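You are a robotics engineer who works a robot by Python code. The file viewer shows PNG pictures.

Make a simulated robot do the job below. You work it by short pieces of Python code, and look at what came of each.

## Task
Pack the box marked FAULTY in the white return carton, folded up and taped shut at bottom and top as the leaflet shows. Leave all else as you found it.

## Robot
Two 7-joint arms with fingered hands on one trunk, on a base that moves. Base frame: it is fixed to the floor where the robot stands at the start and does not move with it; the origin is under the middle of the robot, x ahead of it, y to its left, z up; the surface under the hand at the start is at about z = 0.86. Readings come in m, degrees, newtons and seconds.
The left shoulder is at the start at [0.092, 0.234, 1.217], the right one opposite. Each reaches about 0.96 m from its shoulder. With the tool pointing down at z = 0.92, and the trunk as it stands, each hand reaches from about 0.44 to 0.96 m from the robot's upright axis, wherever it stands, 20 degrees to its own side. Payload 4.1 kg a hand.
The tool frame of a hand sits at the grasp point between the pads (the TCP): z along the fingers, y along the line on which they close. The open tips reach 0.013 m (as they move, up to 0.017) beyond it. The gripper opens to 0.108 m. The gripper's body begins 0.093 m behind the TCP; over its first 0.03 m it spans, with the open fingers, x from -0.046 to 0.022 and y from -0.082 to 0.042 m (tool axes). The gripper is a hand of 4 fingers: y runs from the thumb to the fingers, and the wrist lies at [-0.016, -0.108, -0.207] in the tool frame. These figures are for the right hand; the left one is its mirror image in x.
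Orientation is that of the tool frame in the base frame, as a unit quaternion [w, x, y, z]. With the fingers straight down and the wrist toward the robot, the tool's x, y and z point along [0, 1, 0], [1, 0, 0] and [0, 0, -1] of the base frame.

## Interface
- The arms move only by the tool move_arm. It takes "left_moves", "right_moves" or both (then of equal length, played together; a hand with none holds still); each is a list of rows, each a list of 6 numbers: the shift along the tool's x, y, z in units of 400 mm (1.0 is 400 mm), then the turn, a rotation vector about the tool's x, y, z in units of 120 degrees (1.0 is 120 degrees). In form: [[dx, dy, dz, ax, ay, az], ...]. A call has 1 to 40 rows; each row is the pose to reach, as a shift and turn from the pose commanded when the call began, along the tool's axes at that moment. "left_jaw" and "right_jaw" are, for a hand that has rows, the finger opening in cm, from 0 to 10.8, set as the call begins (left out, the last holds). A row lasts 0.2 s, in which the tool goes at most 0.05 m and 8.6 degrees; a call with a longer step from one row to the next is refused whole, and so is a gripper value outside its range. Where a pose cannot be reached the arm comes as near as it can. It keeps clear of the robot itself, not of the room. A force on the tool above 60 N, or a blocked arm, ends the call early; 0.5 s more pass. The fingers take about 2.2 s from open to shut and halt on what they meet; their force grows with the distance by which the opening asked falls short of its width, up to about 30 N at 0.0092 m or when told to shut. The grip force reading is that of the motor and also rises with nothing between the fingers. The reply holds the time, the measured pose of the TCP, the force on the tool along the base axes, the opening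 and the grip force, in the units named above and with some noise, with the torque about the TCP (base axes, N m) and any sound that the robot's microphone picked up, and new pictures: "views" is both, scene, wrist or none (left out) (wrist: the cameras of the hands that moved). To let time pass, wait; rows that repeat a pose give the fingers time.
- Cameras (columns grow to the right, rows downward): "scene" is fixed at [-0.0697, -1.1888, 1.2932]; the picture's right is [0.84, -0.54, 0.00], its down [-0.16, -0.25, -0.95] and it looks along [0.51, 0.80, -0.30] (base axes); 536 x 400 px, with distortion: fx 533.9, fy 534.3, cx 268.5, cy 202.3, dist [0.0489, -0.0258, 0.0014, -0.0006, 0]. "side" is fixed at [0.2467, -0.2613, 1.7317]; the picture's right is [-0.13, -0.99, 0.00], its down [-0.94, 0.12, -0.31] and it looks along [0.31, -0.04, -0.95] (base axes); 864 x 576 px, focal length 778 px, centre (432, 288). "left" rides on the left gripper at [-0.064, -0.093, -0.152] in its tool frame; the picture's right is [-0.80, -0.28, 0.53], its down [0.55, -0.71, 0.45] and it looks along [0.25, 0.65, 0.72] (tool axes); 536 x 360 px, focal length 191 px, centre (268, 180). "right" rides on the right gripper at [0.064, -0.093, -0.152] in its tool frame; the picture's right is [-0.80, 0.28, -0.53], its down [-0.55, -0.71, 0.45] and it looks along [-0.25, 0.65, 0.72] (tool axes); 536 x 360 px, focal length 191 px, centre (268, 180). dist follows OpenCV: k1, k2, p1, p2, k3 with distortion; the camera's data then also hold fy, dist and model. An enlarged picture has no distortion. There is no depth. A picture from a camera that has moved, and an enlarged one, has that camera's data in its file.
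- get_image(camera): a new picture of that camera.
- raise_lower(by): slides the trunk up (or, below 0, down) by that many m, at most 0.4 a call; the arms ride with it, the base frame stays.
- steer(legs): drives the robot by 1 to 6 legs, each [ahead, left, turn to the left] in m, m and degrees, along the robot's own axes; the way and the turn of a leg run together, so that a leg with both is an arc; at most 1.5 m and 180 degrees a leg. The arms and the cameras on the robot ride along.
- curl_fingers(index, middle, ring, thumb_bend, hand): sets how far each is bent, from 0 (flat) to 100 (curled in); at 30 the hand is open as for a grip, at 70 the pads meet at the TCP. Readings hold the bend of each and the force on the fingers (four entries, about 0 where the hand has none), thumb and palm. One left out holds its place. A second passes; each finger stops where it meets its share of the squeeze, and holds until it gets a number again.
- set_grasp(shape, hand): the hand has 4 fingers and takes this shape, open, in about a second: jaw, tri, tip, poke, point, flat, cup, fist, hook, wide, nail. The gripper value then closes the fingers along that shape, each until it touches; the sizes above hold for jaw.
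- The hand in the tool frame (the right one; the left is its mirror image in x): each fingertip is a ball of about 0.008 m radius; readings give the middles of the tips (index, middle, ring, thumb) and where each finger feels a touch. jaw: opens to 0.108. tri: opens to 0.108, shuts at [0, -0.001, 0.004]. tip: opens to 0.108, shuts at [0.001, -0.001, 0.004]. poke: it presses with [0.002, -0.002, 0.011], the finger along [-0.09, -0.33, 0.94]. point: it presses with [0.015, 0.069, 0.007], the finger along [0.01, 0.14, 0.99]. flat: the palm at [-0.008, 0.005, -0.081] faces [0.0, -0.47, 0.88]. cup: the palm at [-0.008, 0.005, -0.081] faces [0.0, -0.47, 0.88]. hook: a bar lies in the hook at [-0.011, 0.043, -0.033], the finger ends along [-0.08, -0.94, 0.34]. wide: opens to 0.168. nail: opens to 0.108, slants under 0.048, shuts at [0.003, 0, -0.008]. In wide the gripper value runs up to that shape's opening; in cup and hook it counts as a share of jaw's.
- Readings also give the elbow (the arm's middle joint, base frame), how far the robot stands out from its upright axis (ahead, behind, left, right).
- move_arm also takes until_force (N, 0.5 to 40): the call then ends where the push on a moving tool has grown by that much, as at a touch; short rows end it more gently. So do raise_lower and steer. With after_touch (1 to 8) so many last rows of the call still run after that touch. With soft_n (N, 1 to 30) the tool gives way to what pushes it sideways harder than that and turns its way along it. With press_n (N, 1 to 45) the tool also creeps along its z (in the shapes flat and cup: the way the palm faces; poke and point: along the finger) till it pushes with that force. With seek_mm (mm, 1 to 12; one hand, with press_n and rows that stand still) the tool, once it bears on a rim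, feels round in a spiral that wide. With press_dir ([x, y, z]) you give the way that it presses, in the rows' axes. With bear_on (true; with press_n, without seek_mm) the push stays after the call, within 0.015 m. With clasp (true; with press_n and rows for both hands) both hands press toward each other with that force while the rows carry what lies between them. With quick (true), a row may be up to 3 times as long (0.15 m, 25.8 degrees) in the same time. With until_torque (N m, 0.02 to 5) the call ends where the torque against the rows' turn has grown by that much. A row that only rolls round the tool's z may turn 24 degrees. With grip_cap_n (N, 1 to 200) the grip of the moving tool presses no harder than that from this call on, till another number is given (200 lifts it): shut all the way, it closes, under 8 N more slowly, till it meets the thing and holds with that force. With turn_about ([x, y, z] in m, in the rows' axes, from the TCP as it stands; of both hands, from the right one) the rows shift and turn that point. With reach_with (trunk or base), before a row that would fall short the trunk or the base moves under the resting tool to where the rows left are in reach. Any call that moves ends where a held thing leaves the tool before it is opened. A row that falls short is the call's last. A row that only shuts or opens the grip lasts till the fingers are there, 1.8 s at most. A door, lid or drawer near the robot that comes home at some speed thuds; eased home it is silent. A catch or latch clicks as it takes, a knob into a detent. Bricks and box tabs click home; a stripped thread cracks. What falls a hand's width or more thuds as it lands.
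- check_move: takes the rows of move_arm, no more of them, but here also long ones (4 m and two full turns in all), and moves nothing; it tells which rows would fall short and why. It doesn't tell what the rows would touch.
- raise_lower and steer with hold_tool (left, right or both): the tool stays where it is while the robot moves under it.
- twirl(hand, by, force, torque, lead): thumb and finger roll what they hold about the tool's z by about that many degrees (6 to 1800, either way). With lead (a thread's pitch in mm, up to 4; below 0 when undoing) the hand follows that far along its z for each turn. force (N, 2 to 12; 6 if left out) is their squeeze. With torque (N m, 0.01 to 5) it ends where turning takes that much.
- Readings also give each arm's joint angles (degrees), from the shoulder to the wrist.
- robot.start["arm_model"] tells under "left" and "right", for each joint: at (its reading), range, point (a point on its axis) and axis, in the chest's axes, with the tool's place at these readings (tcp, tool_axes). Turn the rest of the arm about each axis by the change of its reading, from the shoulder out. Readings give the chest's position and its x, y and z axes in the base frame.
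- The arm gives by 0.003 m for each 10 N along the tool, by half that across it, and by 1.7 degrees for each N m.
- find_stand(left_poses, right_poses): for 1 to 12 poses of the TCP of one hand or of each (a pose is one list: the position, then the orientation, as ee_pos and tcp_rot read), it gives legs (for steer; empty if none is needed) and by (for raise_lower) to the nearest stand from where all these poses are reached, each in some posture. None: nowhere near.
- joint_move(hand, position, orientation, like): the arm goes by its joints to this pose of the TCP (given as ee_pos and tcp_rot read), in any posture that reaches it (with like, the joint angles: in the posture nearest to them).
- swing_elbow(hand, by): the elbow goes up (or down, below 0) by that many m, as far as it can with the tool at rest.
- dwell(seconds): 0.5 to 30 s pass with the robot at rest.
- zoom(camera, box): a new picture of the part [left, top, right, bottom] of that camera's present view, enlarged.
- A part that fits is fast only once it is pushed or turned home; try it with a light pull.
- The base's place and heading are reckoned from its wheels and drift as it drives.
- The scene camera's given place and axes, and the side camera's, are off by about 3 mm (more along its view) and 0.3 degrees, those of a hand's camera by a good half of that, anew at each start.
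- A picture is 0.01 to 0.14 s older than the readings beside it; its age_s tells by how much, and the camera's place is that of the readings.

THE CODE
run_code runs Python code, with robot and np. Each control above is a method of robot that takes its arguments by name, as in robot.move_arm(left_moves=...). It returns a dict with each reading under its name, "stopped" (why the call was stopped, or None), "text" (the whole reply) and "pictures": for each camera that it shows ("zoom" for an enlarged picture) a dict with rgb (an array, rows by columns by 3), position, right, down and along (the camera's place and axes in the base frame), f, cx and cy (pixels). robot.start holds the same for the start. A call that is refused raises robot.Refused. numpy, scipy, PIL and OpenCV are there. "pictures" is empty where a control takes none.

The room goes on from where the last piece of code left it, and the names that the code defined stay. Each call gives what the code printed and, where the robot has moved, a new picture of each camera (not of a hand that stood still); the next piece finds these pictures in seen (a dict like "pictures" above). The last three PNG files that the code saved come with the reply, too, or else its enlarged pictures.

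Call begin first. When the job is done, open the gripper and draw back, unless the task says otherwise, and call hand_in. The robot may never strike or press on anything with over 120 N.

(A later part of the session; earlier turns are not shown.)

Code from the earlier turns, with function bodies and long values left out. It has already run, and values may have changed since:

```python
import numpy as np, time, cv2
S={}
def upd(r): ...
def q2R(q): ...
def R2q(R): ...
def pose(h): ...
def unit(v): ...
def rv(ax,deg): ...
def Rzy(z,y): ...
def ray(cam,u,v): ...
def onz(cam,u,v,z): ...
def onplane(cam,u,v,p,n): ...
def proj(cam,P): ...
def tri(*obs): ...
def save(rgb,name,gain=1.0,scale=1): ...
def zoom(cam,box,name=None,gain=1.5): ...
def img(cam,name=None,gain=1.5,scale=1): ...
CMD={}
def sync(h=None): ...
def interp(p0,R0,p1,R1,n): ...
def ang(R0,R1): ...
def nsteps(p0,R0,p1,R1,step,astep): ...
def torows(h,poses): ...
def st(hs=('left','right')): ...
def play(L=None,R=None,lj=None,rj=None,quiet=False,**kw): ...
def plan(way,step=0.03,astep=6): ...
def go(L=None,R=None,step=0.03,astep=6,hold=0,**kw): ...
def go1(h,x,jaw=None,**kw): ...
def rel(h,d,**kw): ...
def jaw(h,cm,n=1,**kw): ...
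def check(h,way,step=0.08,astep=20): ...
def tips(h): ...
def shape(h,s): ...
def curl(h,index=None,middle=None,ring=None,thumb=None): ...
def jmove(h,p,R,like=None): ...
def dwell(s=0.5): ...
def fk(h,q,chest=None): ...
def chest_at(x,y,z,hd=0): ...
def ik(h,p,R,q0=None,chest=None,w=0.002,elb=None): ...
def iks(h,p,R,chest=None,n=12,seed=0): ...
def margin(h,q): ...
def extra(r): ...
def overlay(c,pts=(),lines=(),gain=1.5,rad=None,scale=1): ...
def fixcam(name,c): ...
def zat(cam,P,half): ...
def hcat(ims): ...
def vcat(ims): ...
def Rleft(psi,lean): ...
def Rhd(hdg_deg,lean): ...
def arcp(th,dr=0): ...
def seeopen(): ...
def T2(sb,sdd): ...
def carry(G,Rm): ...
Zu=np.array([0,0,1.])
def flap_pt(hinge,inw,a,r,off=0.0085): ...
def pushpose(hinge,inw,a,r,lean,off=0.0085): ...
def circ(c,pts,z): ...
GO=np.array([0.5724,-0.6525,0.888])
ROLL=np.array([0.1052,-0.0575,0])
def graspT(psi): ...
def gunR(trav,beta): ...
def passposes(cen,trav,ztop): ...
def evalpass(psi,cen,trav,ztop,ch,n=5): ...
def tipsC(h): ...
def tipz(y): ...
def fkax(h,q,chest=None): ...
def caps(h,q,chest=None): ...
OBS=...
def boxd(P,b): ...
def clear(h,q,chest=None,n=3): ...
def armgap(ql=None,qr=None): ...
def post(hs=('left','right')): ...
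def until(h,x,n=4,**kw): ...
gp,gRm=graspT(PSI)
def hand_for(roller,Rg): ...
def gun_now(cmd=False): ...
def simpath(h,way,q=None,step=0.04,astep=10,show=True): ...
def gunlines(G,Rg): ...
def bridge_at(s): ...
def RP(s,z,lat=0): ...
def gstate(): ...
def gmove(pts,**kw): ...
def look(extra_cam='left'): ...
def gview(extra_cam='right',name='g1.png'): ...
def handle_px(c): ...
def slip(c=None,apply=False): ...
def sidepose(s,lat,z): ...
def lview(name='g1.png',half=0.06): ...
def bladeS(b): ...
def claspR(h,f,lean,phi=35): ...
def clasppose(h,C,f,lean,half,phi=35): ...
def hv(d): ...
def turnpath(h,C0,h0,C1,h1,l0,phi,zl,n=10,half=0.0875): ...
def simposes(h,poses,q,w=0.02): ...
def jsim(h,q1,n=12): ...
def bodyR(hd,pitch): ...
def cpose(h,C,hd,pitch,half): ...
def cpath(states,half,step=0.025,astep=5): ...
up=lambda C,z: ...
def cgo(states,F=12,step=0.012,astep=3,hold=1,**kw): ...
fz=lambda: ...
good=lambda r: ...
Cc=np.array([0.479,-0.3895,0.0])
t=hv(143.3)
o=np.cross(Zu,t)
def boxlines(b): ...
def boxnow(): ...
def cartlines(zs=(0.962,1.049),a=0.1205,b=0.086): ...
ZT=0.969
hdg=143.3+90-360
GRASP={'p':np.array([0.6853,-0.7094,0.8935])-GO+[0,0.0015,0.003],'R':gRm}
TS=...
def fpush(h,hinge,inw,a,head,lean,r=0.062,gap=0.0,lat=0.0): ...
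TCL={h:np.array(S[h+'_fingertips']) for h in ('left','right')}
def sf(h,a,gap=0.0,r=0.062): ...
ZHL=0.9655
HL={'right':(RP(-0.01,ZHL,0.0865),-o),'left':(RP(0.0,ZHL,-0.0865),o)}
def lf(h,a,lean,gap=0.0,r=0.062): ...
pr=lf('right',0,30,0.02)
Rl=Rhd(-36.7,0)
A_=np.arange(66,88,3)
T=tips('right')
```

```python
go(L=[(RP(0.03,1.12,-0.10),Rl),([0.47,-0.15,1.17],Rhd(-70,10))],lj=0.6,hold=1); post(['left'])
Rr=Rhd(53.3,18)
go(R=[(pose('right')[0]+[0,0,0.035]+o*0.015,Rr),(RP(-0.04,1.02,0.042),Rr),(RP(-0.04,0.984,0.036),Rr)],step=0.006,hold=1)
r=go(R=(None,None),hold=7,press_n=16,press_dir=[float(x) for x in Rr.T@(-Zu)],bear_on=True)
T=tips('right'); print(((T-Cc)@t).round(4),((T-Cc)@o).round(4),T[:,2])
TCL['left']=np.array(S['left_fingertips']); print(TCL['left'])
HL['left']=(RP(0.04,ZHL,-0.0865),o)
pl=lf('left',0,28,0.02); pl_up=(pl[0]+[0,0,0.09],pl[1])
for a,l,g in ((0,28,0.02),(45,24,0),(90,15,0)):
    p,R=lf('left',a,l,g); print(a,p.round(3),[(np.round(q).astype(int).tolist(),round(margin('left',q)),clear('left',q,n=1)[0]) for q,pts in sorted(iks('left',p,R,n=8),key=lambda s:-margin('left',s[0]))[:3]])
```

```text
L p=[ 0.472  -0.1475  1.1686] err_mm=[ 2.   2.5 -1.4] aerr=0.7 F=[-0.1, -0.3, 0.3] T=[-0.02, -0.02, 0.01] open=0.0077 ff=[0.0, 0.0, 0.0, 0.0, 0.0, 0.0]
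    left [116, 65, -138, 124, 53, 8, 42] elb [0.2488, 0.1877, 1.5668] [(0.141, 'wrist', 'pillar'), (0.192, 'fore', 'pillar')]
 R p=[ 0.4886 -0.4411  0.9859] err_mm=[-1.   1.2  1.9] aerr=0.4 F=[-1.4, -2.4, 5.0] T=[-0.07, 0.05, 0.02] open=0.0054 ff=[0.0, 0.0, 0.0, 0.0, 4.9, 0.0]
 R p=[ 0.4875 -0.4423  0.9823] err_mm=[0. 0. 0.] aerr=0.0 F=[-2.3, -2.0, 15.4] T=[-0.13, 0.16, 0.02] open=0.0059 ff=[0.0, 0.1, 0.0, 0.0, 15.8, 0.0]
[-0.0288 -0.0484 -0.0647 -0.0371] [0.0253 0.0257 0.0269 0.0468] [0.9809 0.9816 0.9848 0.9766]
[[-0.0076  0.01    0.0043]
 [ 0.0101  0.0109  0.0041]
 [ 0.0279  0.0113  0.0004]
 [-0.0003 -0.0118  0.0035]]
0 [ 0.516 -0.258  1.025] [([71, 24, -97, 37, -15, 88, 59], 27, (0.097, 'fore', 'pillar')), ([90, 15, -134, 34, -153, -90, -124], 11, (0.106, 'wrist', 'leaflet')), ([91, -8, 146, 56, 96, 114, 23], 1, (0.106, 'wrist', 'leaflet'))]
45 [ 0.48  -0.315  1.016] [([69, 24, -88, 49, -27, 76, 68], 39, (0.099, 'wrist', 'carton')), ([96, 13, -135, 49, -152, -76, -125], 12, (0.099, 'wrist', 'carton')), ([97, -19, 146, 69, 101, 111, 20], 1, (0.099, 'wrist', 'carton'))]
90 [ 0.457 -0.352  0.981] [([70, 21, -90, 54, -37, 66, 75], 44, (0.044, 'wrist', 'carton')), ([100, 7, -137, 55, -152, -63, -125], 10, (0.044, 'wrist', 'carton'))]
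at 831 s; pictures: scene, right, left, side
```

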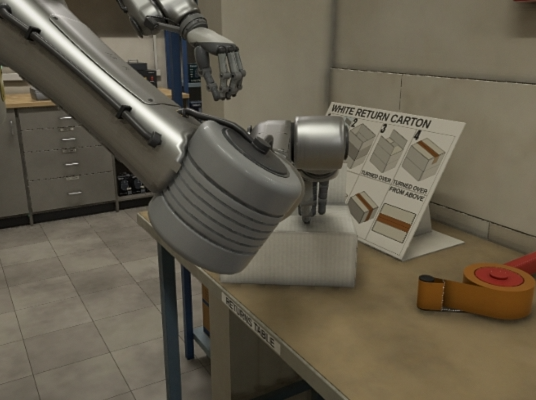

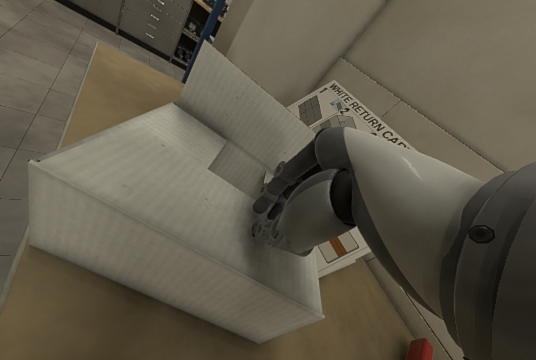

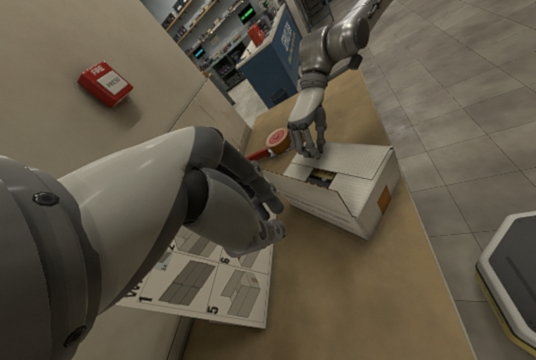

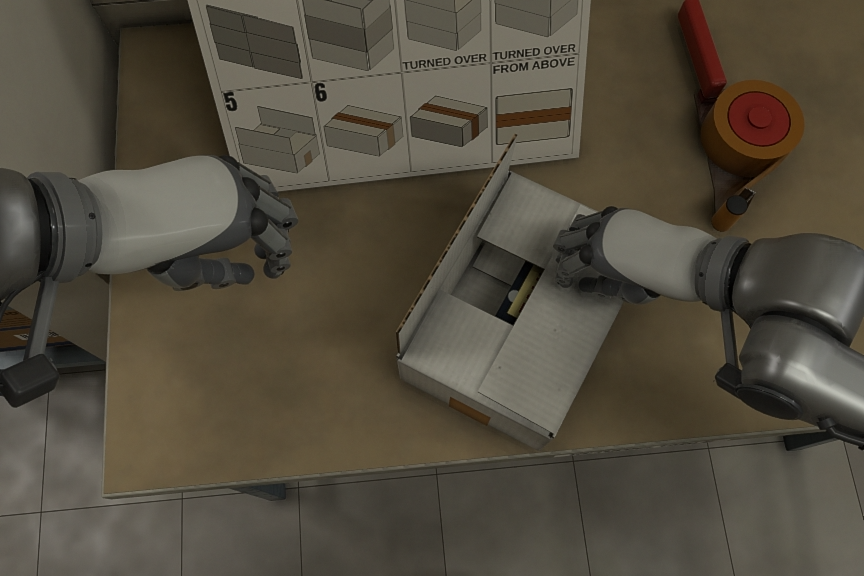

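```python
sync('left')
way=[([0.49,-0.22,1.15],Rhd(-105,15)),pl_up,pl]
simpath('left',way,step=0.05,astep=15,show=False)
go(L=way[0]); post(['left'])
go(L=way[1]); post(['left'])
go(L=way[2],step=0.015,hold=1); post(['left']); st(['right'])
T=tips('left'); print(((T-Cc)@t).round(4),((T-Cc)@o).round(4),T[:,2])
```

```text
worst (0.071, 'fore', 'pillar') margin 16
 L p=[ 0.4912 -0.2195  1.151 ] err_mm=[1.2 0.5 1. ] aerr=0.6 F=[0.9, 0.3, -1.1] T=[-0.01, 0.0, 0.0] open=0.0077 ff=[0.1, 0.1, 0.1, 0.0, 0.0, 0.1]
    left [108, 47, -136, 94, 21, 46, 55] elb [0.3253, 0.1031, 1.522] [(0.101, 'j6', 'pillar'), (0.104, 'fore', 'pillar')]
 L p=[ 0.5168 -0.2586  1.1152] err_mm=[ 0.4 -0.3 -0.2] aerr=0.6 F=[-0.1, 0.3, 0.4] T=[0.0, 0.03, -0.01] open=0.0077 ff=[0.1, 0.0, 0.0, 0.1, 0.0, 0.1]
    left [91, 32, -124, 58, 13, 81, 52] elb [0.3691, 0.0354, 1.3938] [(0.091, 'fore', 'pillar'), (0.114, 'j6', 'pillar')]
 L p=[ 0.5179 -0.2587  1.026 ] err_mm=[ 1.5 -0.4  0.6] aerr=0.7 F=[0.0, -0.2, 0.5] T=[0.03, 0.02, 0.0] open=0.0077 ff=[0.0, 0.0, 0.0, 0.0, 0.0, 0.1]
    left [80, 25, -122, 45, 9, 83, 49] elb [0.3679, 0.0168, 1.3105] [(0.098, 'fore', 'pillar'), (0.11, 'wrist', 'leaflet')]
 R p=[ 0.4886 -0.4409  0.981 ] err_mm=[ 1.1  1.4 -1.3] aerr=0.2 F=[-0.5, -0.2, 15.9] T=[-0.06, 0.19, 0.0] open=0.0063 ff=[0.1, 0.0, 0.0, 0.1, 15.6, 0.1]
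[0.0546 0.0369 0.0191 0.0472] [-0.1173 -0.1165 -0.1178 -0.137 ] [1.0267 1.0275 1.031  1.0175]
at 838 s; pictures: scene, left, side
```

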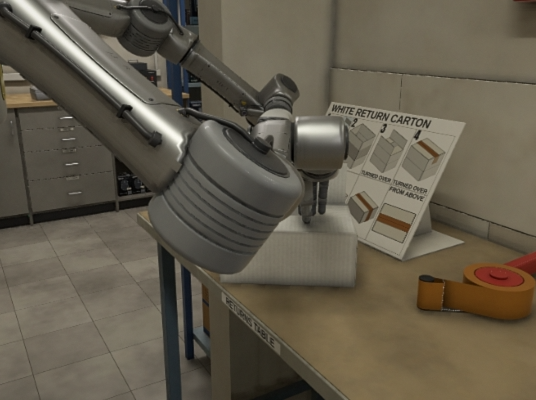

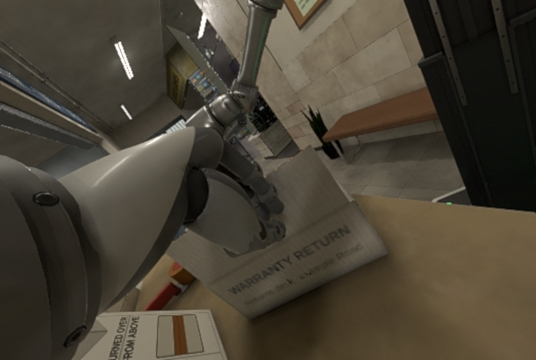

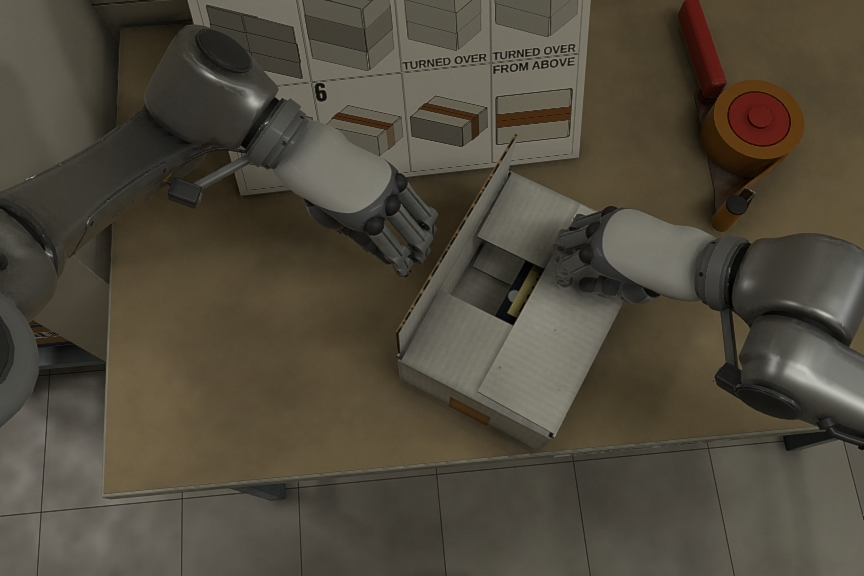

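```python
go(L=lf('left',0,28),step=0.005,hold=1)
lfp=lambda a: lf('left',a,28-a/9,r=0.062-max(0,a-45)/45*0.014)
for a0,a1 in ((0,45),(45,87)):
    A_=np.arange(a0+3,a1+1,3)
    r=play(L=[lfp(a) for a in A_]+[lfp(a1)]*2); st(['right'])
    if r['stopped'] or np.linalg.norm(S['left_mean force'])>14: break
else:
    r=go(L=(None,None),hold=7,press_n=14,press_dir=[float(x) for x in CMD['left'][1].T@(-Zu)],bear_on=True); st(['right'])
T=tips('left'); print(((T-Cc)@t).round(4),((T-Cc)@o).round(4),T[:,2]); print(armgap())
k1=zat('side',RP(0,0.97),0.19); save(overlay(k1,gain=1.8,scale=1.3),'a.png')
```

```text
L p=[ 0.5061 -0.2735  1.0254] err_mm=[ 1.7  0.8 -0. ] aerr=0.6 F=[0.9, 2.2, -0.7] T=[-0.03, 0.0, 0.03] open=0.0075 ff=[0.0, 2.2, 0.0, 0.0, 0.1, 0.0]
 L p=[ 0.4821 -0.3106  1.0171] err_mm=[2.  3.9 1.3] aerr=0.4 F=[2.0, 4.4, 2.2] T=[-0.02, 0.01, 0.04] open=0.0074 ff=[1.7, 3.3, 0.1, 0.1, 0.0, 0.0]
 R p=[ 0.4886 -0.4409  0.9807] err_mm=[ 1.1  1.4 -1.6] aerr=0.2 F=[-1.7, -1.0, 14.8] T=[-0.12, 0.15, 0.01] open=0.0071 ff=[0.0, 0.0, 0.0, 0.0, 15.5, 0.0]
 L p=[ 0.4677 -0.3391  0.9874] err_mm=[2.3 1.6 3. ] aerr=0.6 F=[2.2, 2.1, 4.6] T=[0.06, -0.04, -0.01] open=0.006 ff=[0.0, 0.0, 0.0, 0.0, 4.9, 0.0]
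 R p=[ 0.4879 -0.4403  0.9807] err_mm=[ 0.4  2.  -1.6] aerr=0.1 F=[-0.3, -3.0, 17.2] T=[-0.1, 0.17, -0.02] open=0.0066 ff=[0.0, 0.1, 0.0, 0.1, 16.7, 0.0]
 L p=[ 0.4677 -0.3393  0.9799] err_mm=[0. 0. 0.] aerr=0.0 F=[2.0, 0.7, 14.0] T=[0.16, -0.04, -0.01] open=0.0067 ff=[0.0, 0.1, 0.0, 0.0, 13.7, 0.0]
 R p=[ 0.488  -0.44    0.9808] err_mm=[ 0.5  2.3 -1.5] aerr=0.3 F=[-0.5, -0.3, 15.0] T=[-0.12, 0.15, 0.0] open=0.0069 ff=[0.0, 0.1, 0.1, 0.0, 15.3, 0.0]
[0.0465 0.0299 0.0112 0.0401] [-0.022  -0.0214 -0.0226 -0.0423] [0.9796 0.9795 0.9829 0.974 ]
(0.241, 'wrist', 'wrist')
at 849 s; pictures: scene, left, side, a.png
```

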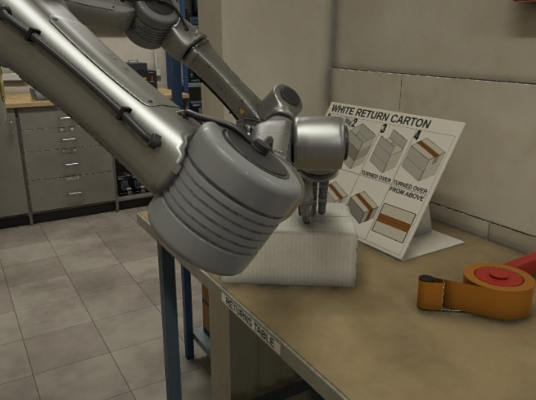

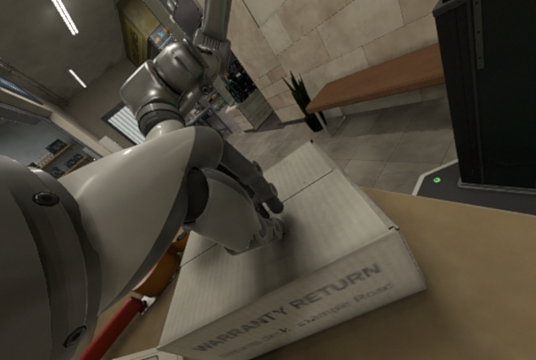

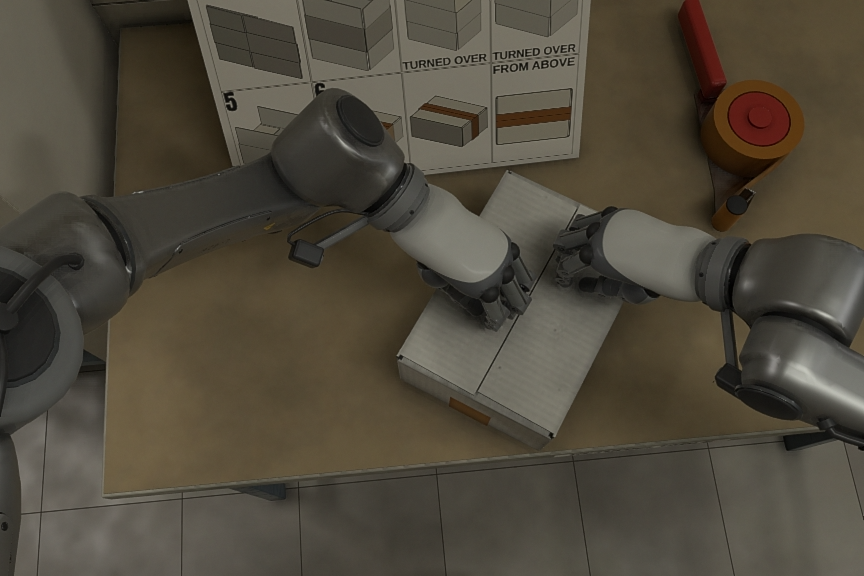

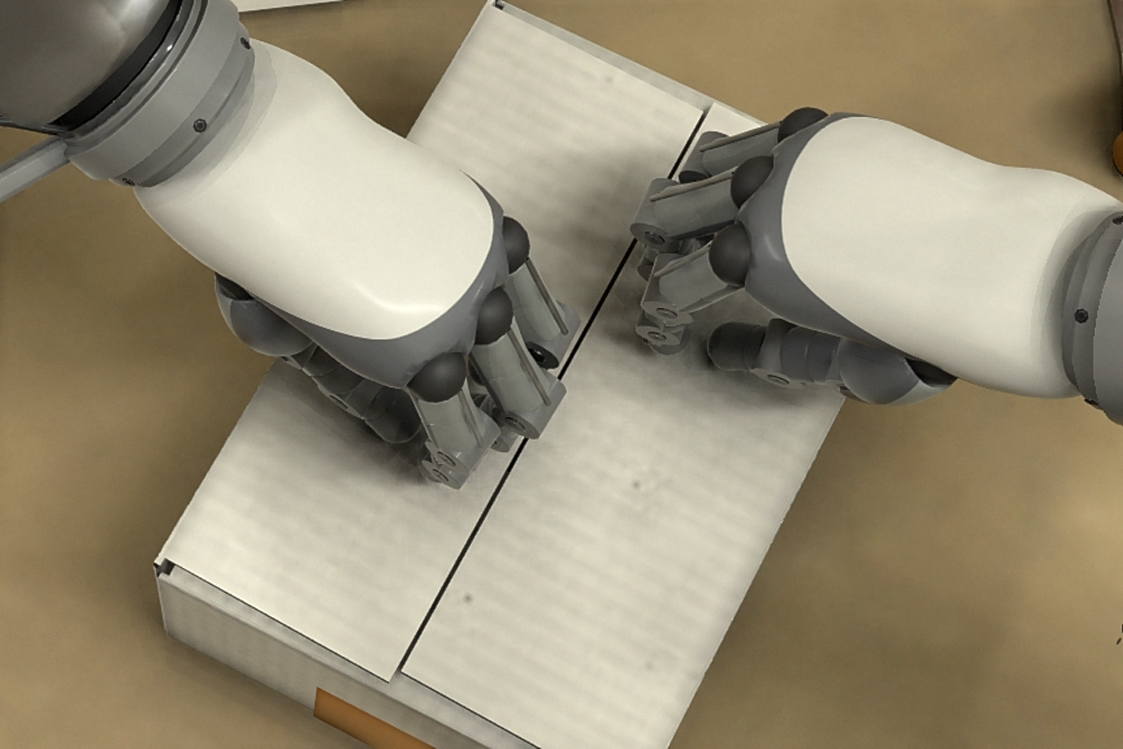

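```python
A_=onz(k1,705/1.3,108/1.3,0.968); B_=onz(k1,396/1.3,676/1.3,0.968); print(A_,B_,(A_+B_)/2,np.degrees(np.arctan2(*(B_-A_)[[1,0]])),np.linalg.norm(B_-A_))
k2=zat('side',RP(0.12,0.95),0.09); k3=zat('side',RP(-0.12,0.968),0.09)
Ln=[[RP(0.1225,ZT-0.003,-0.088),RP(0.1225,ZT-0.003,0.088)],[RP(-0.1225,ZT-0.003,-0.088),RP(-0.1225,ZT-0.003,0.088)],[RP(-0.12,ZT-0.001),RP(0.12,ZT-0.001)]]
save(hcat([overlay(k2,lines=Ln,gain=1.8),overlay(k3,lines=Ln,gain=1.8)]),'a.png')
k4=zat('left',RP(0.06,0.968),0.1); save(overlay(k4,lines=Ln,gain=1.8,scale=2),'b.png')
```

```text
[ 0.5712 -0.4567  0.968 ] [ 0.3858 -0.3189  0.968 ] [ 0.4785 -0.3878  0.968 ] 143.36627843417142 0.23093465585421552
at 849 s; pictures: a.png, b.png
```

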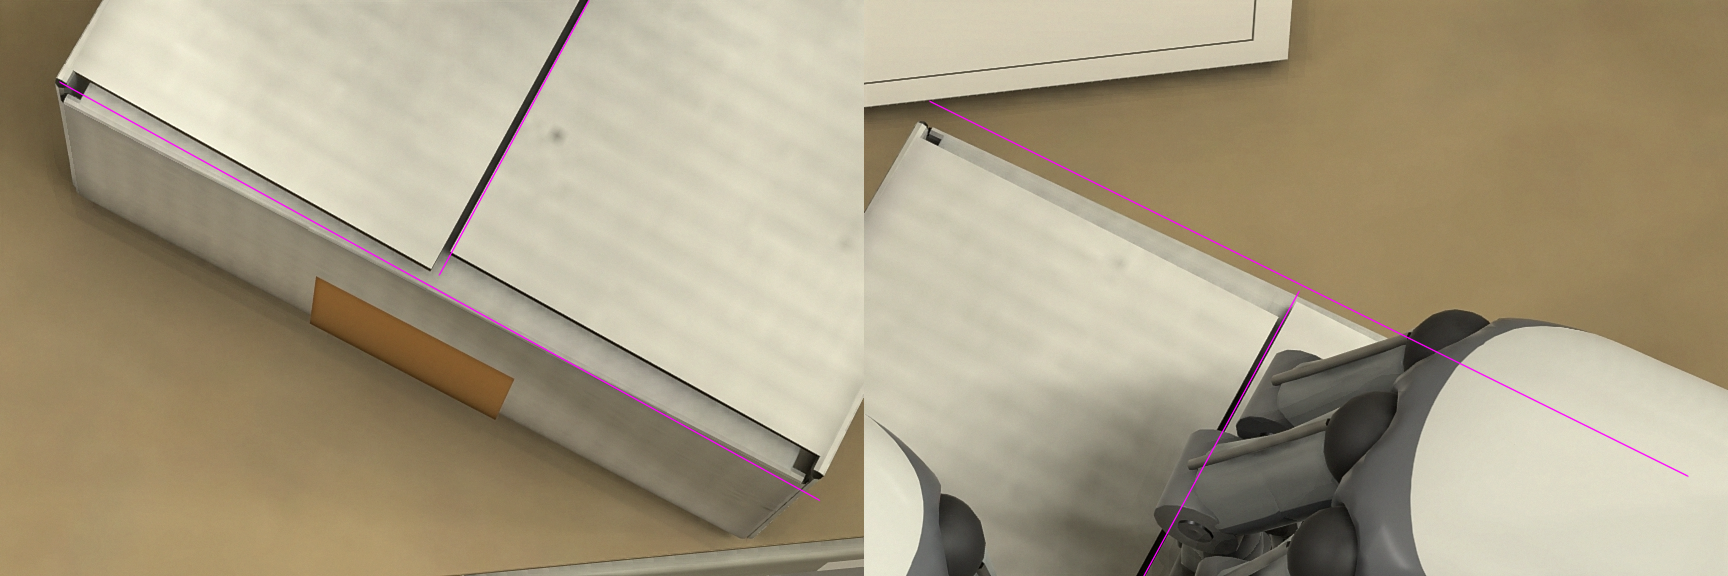

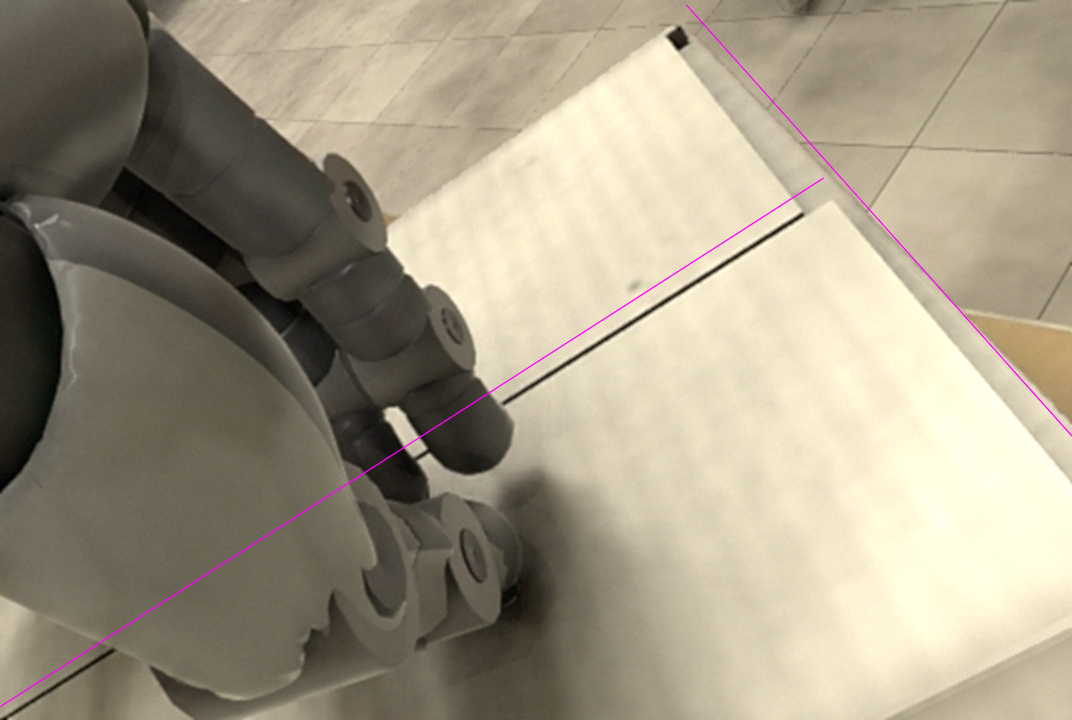

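```python
Cc=np.array([0.479,-0.388,0.0]); t=hv(143.35); o=np.cross(Zu,t); ZT=0.9665; hdg=143.35+90-360
Rb=Rhd(hdg,0); Rs=Rhd(hdg+12,33)
sync()
pl_,pr_=pose('left')[0],pose('right')[0]
go(L=(pl_+[0,0,0.06]-o*0.01,None),R=(pr_+[0,0,0.06]+o*0.01,None),step=0.006,hold=1); sync()
go(L=(RP(0.078,1.13,-0.02),Rb),R=([0.52,-0.62,1.17],Rhd(30,0)),hold=1); post()
OBS['carton']=(Cc+[0,0,0.914],rv([0,0,1],143.3),np.array([0.123,0.089,0.054]))
OBS['wall']=(np.array([1.05,-0.5,1.3]),np.eye(3),np.array([0.1,1.0,0.8])); OBS['alarm']=(np.array([0.93,-0.45,1.45]),np.eye(3),np.array([0.03,0.06,0.06]))
gun_obs=OBS.pop('gun')
Rw=gunR(t,-15)
ch=chest_at(-0.094,-0.2675,1.30)
pick=(np.array([0.6854,-0.708,0.893]),gRm)
seq=[(np.array([0.58,-0.75,1.18]),gRm),pick,(np.array([0.58,-0.75,1.18]),gRm),(np.array([0.56,-0.70,1.22]),Rw@GRASP['R'])]+[hand_for(RP(s_,ZT+dz_),gunR(t,b_)) for s_,dz_,b_ in TS]
def dense(seq,step=0.04,astep=10):
    out=[seq[0]]; idx=[0]
    for a,b in zip(seq[:-1],seq[1:]): out+=interp(*a,*b,nsteps(*a,*b,step,astep)); idx.append(len(out)-1)
    return out,idx
D,idx=dense(seq)
for q in ([100,82,-96,85,-107,82,-96],[100,82,-96,85,73,-82,84],[60,70,-60,95,60,-90,110]):
    q=np.array(q,float); Q=[];C_=[];E=[]
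    for p,R in D:
        for w in (0.03,0.003): q,e,a,pts=ik('right',p,R,q,ch,w=w)
        Q.append(q); C_.append(clear('right',q,ch,n=1)[0]); E.append(e)
    Q=np.array(Q); print('margin',round(min(margin('right',q) for q in Q)),'dq',np.abs(np.diff(Q,axis=0)).max().round(),'err',round(max(E),3),min(C_))
    for i in idx[:4]+idx[4::2]: print('   ',np.round(Q[i]).astype(int).tolist(),C_[i])
OBS['gun']=gun_obs
```

```text
L p=[ 0.4717 -0.3306  1.0322] err_mm=[-2.   0.7 -7.7] aerr=0.0 F=[-0.3, 0.3, -0.3] T=[0.03, -0.01, 0.0] open=0.0063 ff=[0.0, 0.0, 0.1, 0.0, 0.1, 0.0]
 R p=[ 0.4821 -0.4489  1.0329] err_mm=[ 0.1 -0.9 -7.9] aerr=0.2 F=[0.3, -0.2, 1.1] T=[0.01, 0.0, 0.05] open=0.0043 ff=[0.0, 0.0, 0.1, 0.0, 0.0, 0.0]
 L p=[ 0.43   -0.3244  1.1323] err_mm=[1.6 1.  2.3] aerr=0.3 F=[0.1, -0.4, -0.8] T=[0.02, 0.0, 0.0] open=0.0063 ff=[0.1, 0.0, 0.1, 0.0, 0.0, 0.0]
 R p=[ 0.5199 -0.6197  1.171 ] err_mm=[-0.1  0.3  1. ] aerr=0.4 F=[0.0, 0.6, -0.2] T=[-0.01, -0.02, 0.03] open=0.0042 ff=[0.1, 0.0, 0.1, 0.1, 0.0, 0.0]
    left [111, 32, -127, 90, -3, 46, 71] elb [0.352, 0.0009, 1.5205] [(0.184, 'elbow', 'pillar'), (0.189, 'fore', 'pillar')]
    right [40, 78, -33, 119, 76, -62, 19] elb [0.1319, -0.8573, 1.3284] [(0.28, 'cam', 'carton'), (0.286, 'wrist', 'carton')]
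margin 1 dq 38.0 err 0.048 (-0.048, 'j6', 'table')
    [98, 77, -97, 80, -107, 79, -96] (0.293, 'cam', 'leaflet')
    [73, 45, -96, 40, -111, 58, -94] (0.078, 'cam', 'leaflet')
    [98, 77, -97, 80, -107, 79, -96] (0.293, 'cam', 'leaflet')
    [34, 92, -56, 92, -102, -34, -87] (0.262, 'wrist', 'table')
    [52, 65, -72, 75, -89, -33, -108] (0.129, 'wrist', 'carton')
    [43, 56, -76, 70, -91, -45, -111] (0.044, 'wrist', 'carton')
    [47, 62, -79, 85, -83, -51, -128] (0.064, 'wrist', 'carton')
    [55, 58, -104, 109, -82, -82, -171] (0.059, 'j6', 'table')
    [81, 31, -146, 99, -82, -114, -171] (0.019, 'wrist', 'carton')
    [70, 31, -141, 95, -79, -114, -171] (-0.025, 'j6', 'table')
    [91, 35, -146, 125, -69, -114, -171] (0.081, 'j6', 'carton')
margin 14 dq 26.0 err 0.0 (0.035, 'j6', 'carton')
    [94, 79, -97, 103, 68, -83, 106] (0.293, 'cam', 'leaflet')
    [60, 46, -78, 62, 44, -70, 103] (0.058, 'j6', 'carton')
    [93, 79, -97, 103, 67, -83, 106] (0.293, 'cam', 'leaflet')
    [4, 55, 3, 112, 53, -9, 83] (0.239, 'fore', 'table')
    [23, 28, -6, 94, 41, -14, 70] (0.115, 'j6', 'carton')
    [15, 26, -15, 89, 44, 3, 63] (0.037, 'j6', 'carton')
    [12, 22, -10, 102, 34, -4, 61] (0.061, 'j6', 'carton')
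    [-7, 10, -21, 116, -17, 12, 73] (0.04, 'j6', 'carton')
    [-16, 12, -34, 117, -22, 32, 41] (0.064, 'wrist', 'carton')
    [-14, 17, -38, 114, 3, 32, 28] (0.057, 'wrist', 'carton')
    [-22, 0, -34, 130, -55, 14, 85] (0.14, 'j6', 'carton')
margin 14 dq 26.0 err 0.0 (0.035, 'j6', 'carton')
    [91, 79, -94, 103, 67, -84, 105] (0.293, 'cam', 'leaflet')
    [60, 46, -78, 62, 44, -70, 103] (0.058, 'j6', 'carton')
    [93, 79, -97, 103, 67, -83, 106] (0.293, 'cam', 'leaflet')
    [4, 55, 3, 112, 53, -9, 83] (0.239, 'fore', 'table')
    [23, 28, -6, 94, 41, -14, 70] (0.115, 'j6', 'carton')
    [15, 26, -15, 89, 44, 3, 63] (0.037, 'j6', 'carton')
    [12, 22, -10, 102, 34, -4, 61] (0.061, 'j6', 'carton')
    [-7, 10, -21, 116, -17, 12, 73] (0.04, 'j6', 'carton')
    [-16, 12, -34, 117, -22, 32, 41] (0.064, 'wrist', 'carton')
    [-14, 17, -38, 114, 3, 32, 28] (0.057, 'wrist', 'carton')
    [-22, 0, -34, 130, -55, 14, 85] (0.14, 'j6', 'carton')
at 854 s; pictures: scene, right, left, side
```

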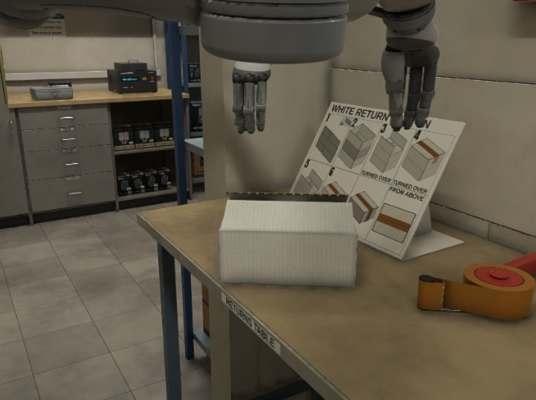

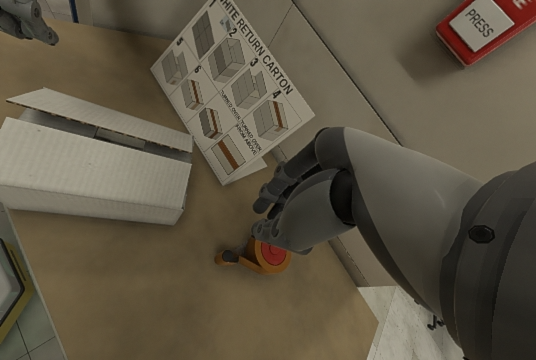

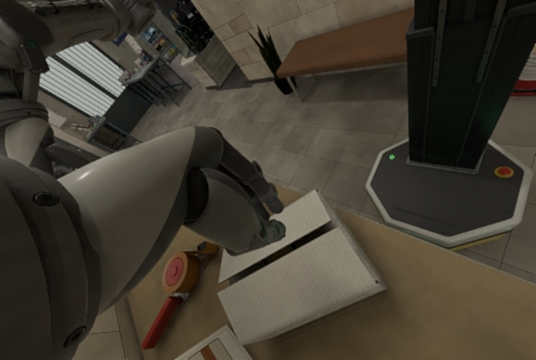

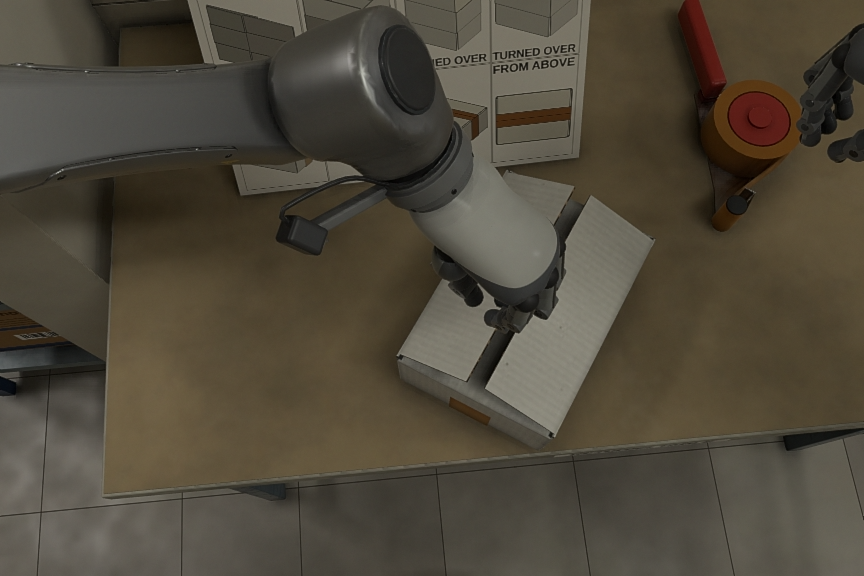

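```python
print(S['chest position'])
go(L=(RP(0.10,1.15,-0.17),Rhd(-100,10)),quiet=True); post(['left'])
gun_obs=OBS.pop('gun')
dzv=np.array([0,0,0.07])
hov=(np.array([0.56,-0.70,1.22])+dzv*0,Rw@GRASP['R'])
go(R=hov,quiet=True); post(['right'])
p,R=hand_for(RP(-0.17,ZT+0.08),Rw); go(R=(p+dzv,R),quiet=True); post(['right'])
```

```text
[-0.0909, -0.2686, 1.3591]
    left [103, 53, -126, 93, 2, 42, 72] elb [0.3135, 0.1445, 1.4993] [(0.076, 'j6', 'pillar'), (0.081, 'fore', 'pillar')]
    right [2, 68, -7, 111, 110, 8, 35] elb [0.0114, -0.8585, 1.2171] [(0.265, 'wrist', 'table'), (0.313, 'fore', 'table')]
    right [38, 63, -42, 102, 138, 23, 10] elb [0.1765, -0.8133, 1.2393] [(0.182, 'wrist', 'carton'), (0.24, 'fore', 'carton')]
at 863 s; pictures: scene, right, left, side
```

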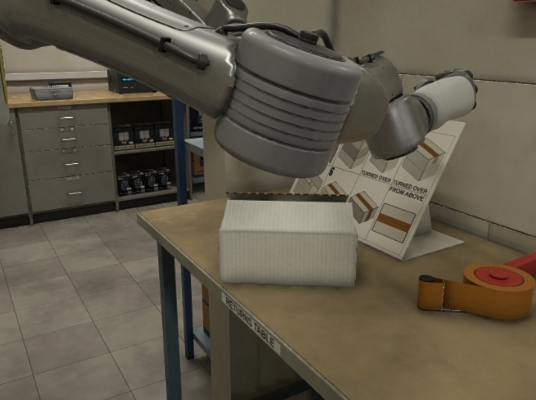

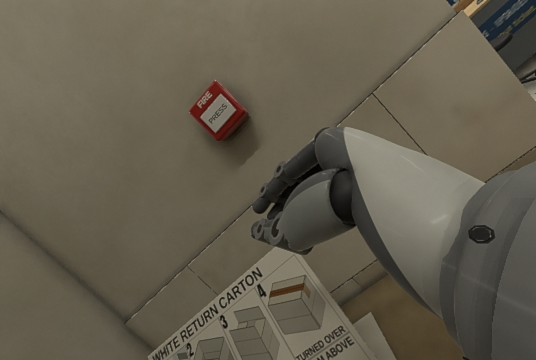

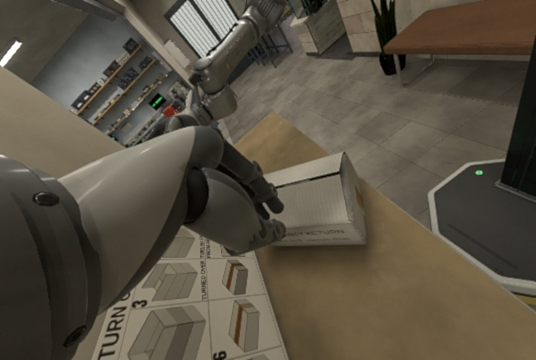

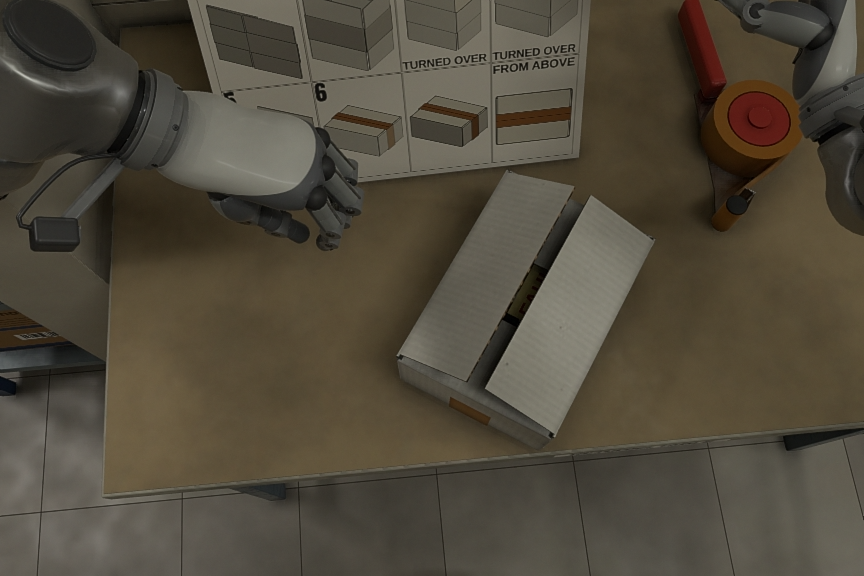

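```python
TS2=[(-0.155,-0.052,-15),(-0.135,-0.052,-15),(-0.13,0.0,-15),(-0.11,0.012,-5),(0,0.012,0),(0.055,0.012,20),(0.108,0.012,40),(0.135,0,52),(0.135,-0.064,52),(0.135,-0.064,39),(0.19,-0.06,39),(0.19,0.08,30)]
for s_,dz_,b_ in TS2:
    p,R=hand_for(RP(s_,ZT+dz_),gunR(t,b_)); r=go(R=(p+dzv,R),step=0.012,astep=4,quiet=True)
    ch=(np.array(S['chest position'])-dzv,np.array(S['chest axes']).T)
    print((s_,dz_,b_),np.round(S['right_joint angles']).astype(int).tolist(),np.round(S['right_elbow'],2),clear('right',S['right_joint angles'],ch,n=2),round(np.linalg.norm(pose('right')[0]-CMD['right'][0])*1000,1),S['chest position'][2])
    if r['stopped']: break
```

```text
(-0.155, -0.052, -15) [23, 45, -31, 93, 103, 16, 24] [ 0.14 -0.75  1.12] [(0.051, 'wrist', 'carton'), (0.055, 'wrist', 'table')] 2.1 1.3588
(-0.135, -0.052, -15) [22, 46, -33, 96, 109, 18, 18] [ 0.13 -0.76  1.12] [(0.046, 'wrist', 'carton'), (0.055, 'wrist', 'table')] 1.1 1.3588
(-0.13, 0.0, -15) [26, 54, -37, 103, 126, 23, 9] [ 0.14 -0.79  1.17] [(0.061, 'wrist', 'carton'), (0.107, 'wrist', 'table')] 1.8 1.3595
(-0.11, 0.012, -5) [23, 54, -36, 109, 118, 26, 5] [ 0.13 -0.79  1.16] [(0.067, 'wrist', 'carton'), (0.113, 'wrist', 'table')] 1.7 1.3595
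(0, 0.012, 0) [18, 55, -40, 127, 122, 38, -11] [ 0.1  -0.8   1.14] [(0.069, 'wrist', 'carton'), (0.113, 'wrist', 'table')] 2.3 1.3606
(0.055, 0.012, 20) [12, 50, -46, 134, 100, 40, -22] [ 0.07 -0.78  1.11] [(0.064, 'wrist', 'carton'), (0.109, 'cam', 'carton')] 0.3 1.3606
(0.108, 0.012, 40) [9, 46, -55, 138, 77, 39, -32] [ 0.04 -0.77  1.08] [(0.062, 'wrist', 'carton'), (0.123, 'wrist', 'table')] 2.8 1.3606
(0.135, 0, 52) [9, 45, -64, 135, 62, 41, -36] [ 0.04 -0.76  1.08] [(0.068, 'wrist', 'carton'), (0.122, 'wrist', 'table')] 2.2 1.3605
(0.135, -0.064, 52) [10, 43, -70, 124, 52, 49, -28] [ 0.05 -0.74  1.07] [(0.064, 'wrist', 'carton'), (0.081, 'wrist', 'table')] 1.0 1.3605
(0.135, -0.064, 39) [9, 43, -66, 127, 63, 48, -24] [ 0.04 -0.75  1.07] [(0.061, 'wrist', 'carton'), (0.083, 'wrist', 'table')] 2.4 1.3609
(0.19, -0.06, 39) [5, 40, -69, 130, 62, 47, -32] [ 0.02 -0.73  1.05] [(0.096, 'wrist', 'carton'), (0.122, 'wrist', 'table')] 1.4 1.3604
(0.19, 0.08, 30) [-19, 6, -40, 145, 17, -6, 12] [-0.13 -0.52  0.99] [(0.139, 'wrist', 'carton'), (0.203, 'fore', 'carton')] 1.3 1.3613
at 886 s; pictures: scene, right, side
```

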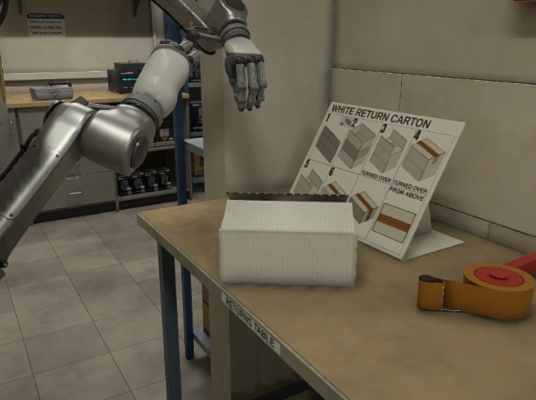

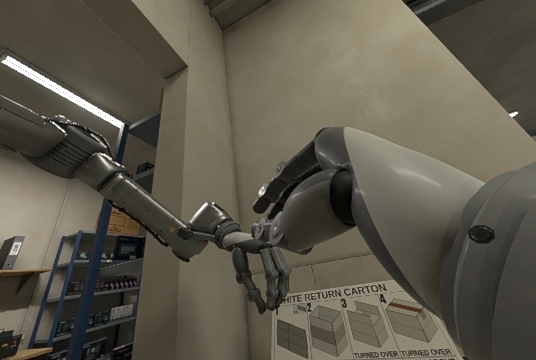

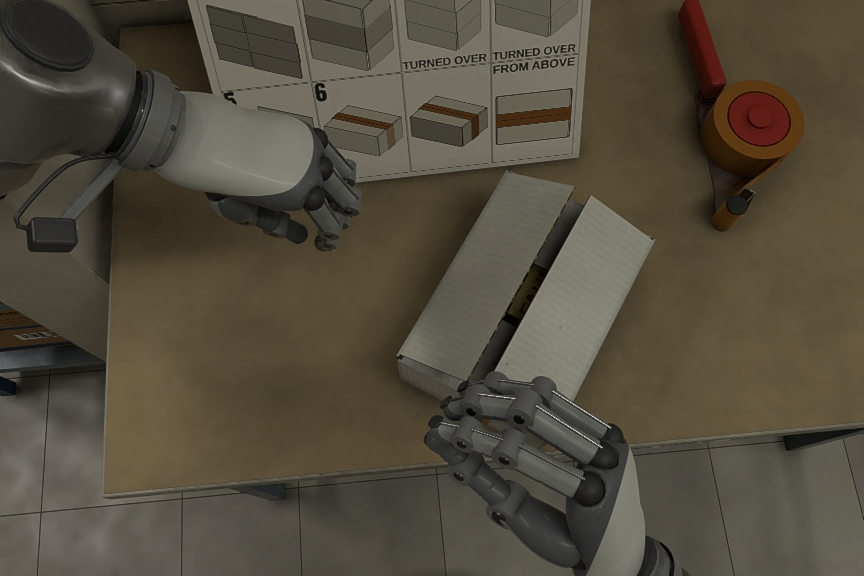

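```python
OBS['gun']=gun_obs
w1=hand_for(RP(0.03,ZT+0.17),gunR(t,5)); 
go(R=[w1,hov],quiet=True); post(['right'])
go(R=([0.58,-0.75,1.22],gRm),quiet=True); post(['right'])
shape('right','wide'); jaw('right',13.5,n=3,grip_cap_n=200)
go(L=(bridge_at(0.078)+[0,0,1.14],Rb),lj=5.2,hold=2,quiet=True)
r=upd(robot.raise_lower(by=-0.07)); extra(r); sync(); print(S['chest position'])
go(L=(bridge_at(0.078)+[0,0,1.03],Rb),step=0.015,hold=2); post()
T=tips('left'); print(((T-Cc)@t).round(4),((T-Cc)@o).round(4),T[:,2])
```

```text
right [2, 54, -1, 109, 59, -3, 74] elb [0.012, -0.8139, 1.1376] [(0.267, 'fore', 'table'), (0.267, 'wrist', 'gun')]
    right [52, 64, -34, 100, 42, -110, 88] elb [0.2217, -0.8016, 1.3019] [(0.313, 'cam', 'alarm'), (0.323, 'cam', 'leaflet')]
 R p=[ 0.5809 -0.7505  1.2204] err_mm=[ 0.9 -0.5  0.4] aerr=0.1 F=[1.2, 0.2, 0.0] T=[0.03, 0.03, 0.02] open=0.1351 ff=[0.0, 0.0, 0.0, 0.1, 0.1, 0.0]
[-0.091, -0.2696, 1.2905]
 L p=[ 0.4123 -0.3404  1.0284] err_mm=[-0.9 -1.3 -1.6] aerr=0.2 F=[0.4, 0.8, 0.0] T=[-0.04, 0.0, -0.01] open=0.0492 ff=[0.0, 0.0, 0.1, 0.0, 0.1, 0.0]
    left [108, 29, -126, 91, -4, 41, 72] elb [0.3597, -0.0133, 1.4279] [(0.18, 'elbow', 'pillar'), (0.186, 'wrist', 'carton')]
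    right [52, 64, -34, 100, 42, -110, 88] elb [0.2233, -0.8007, 1.2347] [(0.28, 'cam', 'leaflet'), (0.284, 'elbow', 'table')]
[0.0895 0.0712 0.0537 0.0793] [ 0.0355  0.0355  0.0356 -0.0317] [1.0238 1.0248 1.0288 1.0255]
at 904 s; pictures: scene, right, left, side
```

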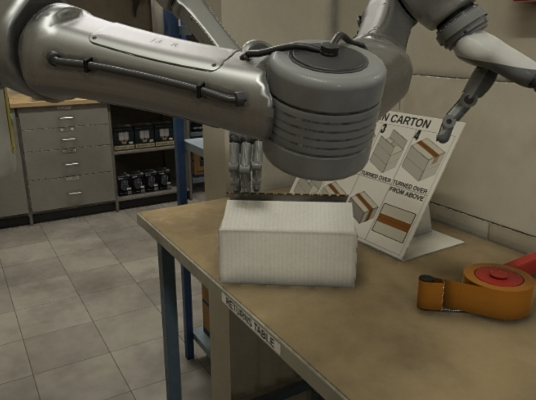

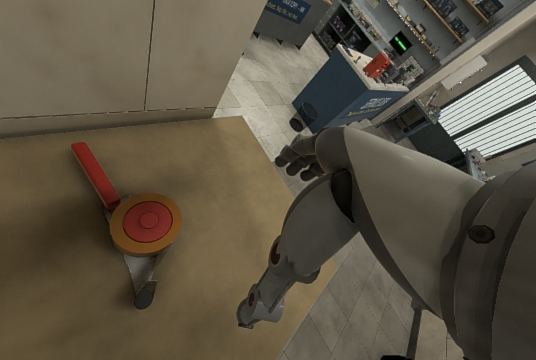

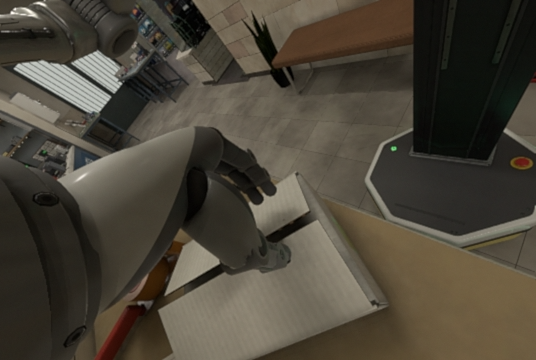

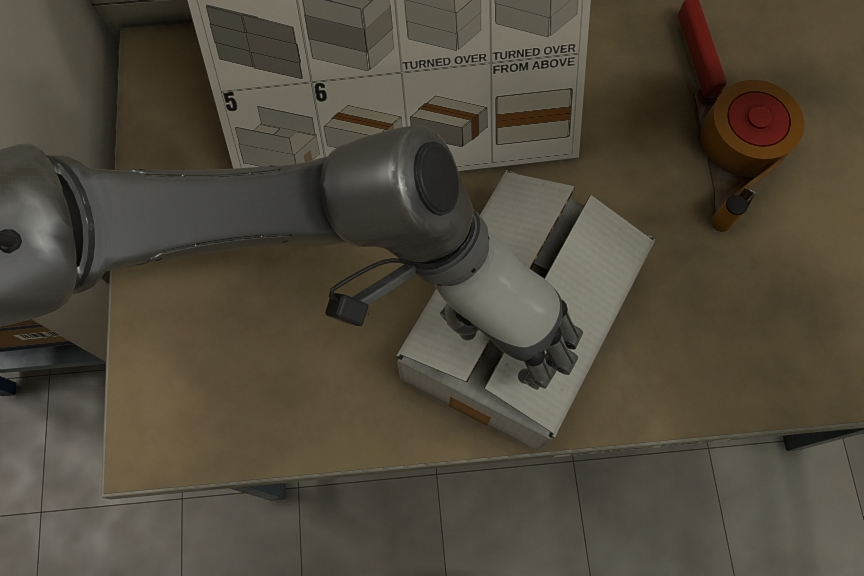

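```python
r=upd(robot.swing_elbow(hand='right',by=0.1)); extra(r); post(['right'])
r=until('left',(bridge_at(0.078)+[0,0,ZT+0.013],Rb),step=0.004,hold=1)
r=go(L=(None,None),hold=8,press_n=20,bear_on=True)
T=tips('left'); print(((T-Cc)@t).round(4),((T-Cc)@o).round(4),T[:,2])
k1=zat('side',GO+ROLL+[0,0,0.025],0.12)
im=k1['rgb'].astype(int); m=((im[...,0]>1.9*im[...,1])&(im[...,0]>2*im[...,2])&(im[...,1]<1.35*im[...,2])).astype(np.uint8)
save(hcat([overlay(k1,lines=gunlines(GO,np.eye(3)),gain=1.8),overlay(zat('side',RP(-0.03,ZT),0.16),lines=[[RP(-0.12,ZT),RP(0.12,ZT)]],gain=1.8)]),'a.png')
```

```text
right [67, 76, -63, 103, 56, -95, 101] elb [0.2026, -0.8227, 1.3334] [(0.28, 'cam', 'leaflet'), (0.313, 'j6', 'carton')]
 L p=[ 0.4123 -0.3406  0.9813] err_mm=[-0.9 -1.5  1.8] aerr=0.3 F=[-0.4, -0.6, 6.3] T=[-0.03, -0.03, 0.01] open=0.0522 ff=[0.4, 2.7, 0.0, 0.0, 3.3, 0.0]
 L p=[ 0.4119 -0.3398  0.9769] err_mm=[0. 0. 0.] aerr=0.0 F=[-1.3, 1.3, 19.9] T=[-0.02, 0.17, 0.0] open=0.0517 ff=[8.8, 3.4, 0.1, 0.0, 7.2, 0.0]
[0.0902 0.0726 0.0543 0.0797] [ 0.0341  0.0355  0.0353 -0.0337] [0.9726 0.973  0.9774 0.9732]
at 910 s; pictures: scene, left, side, a.png
```

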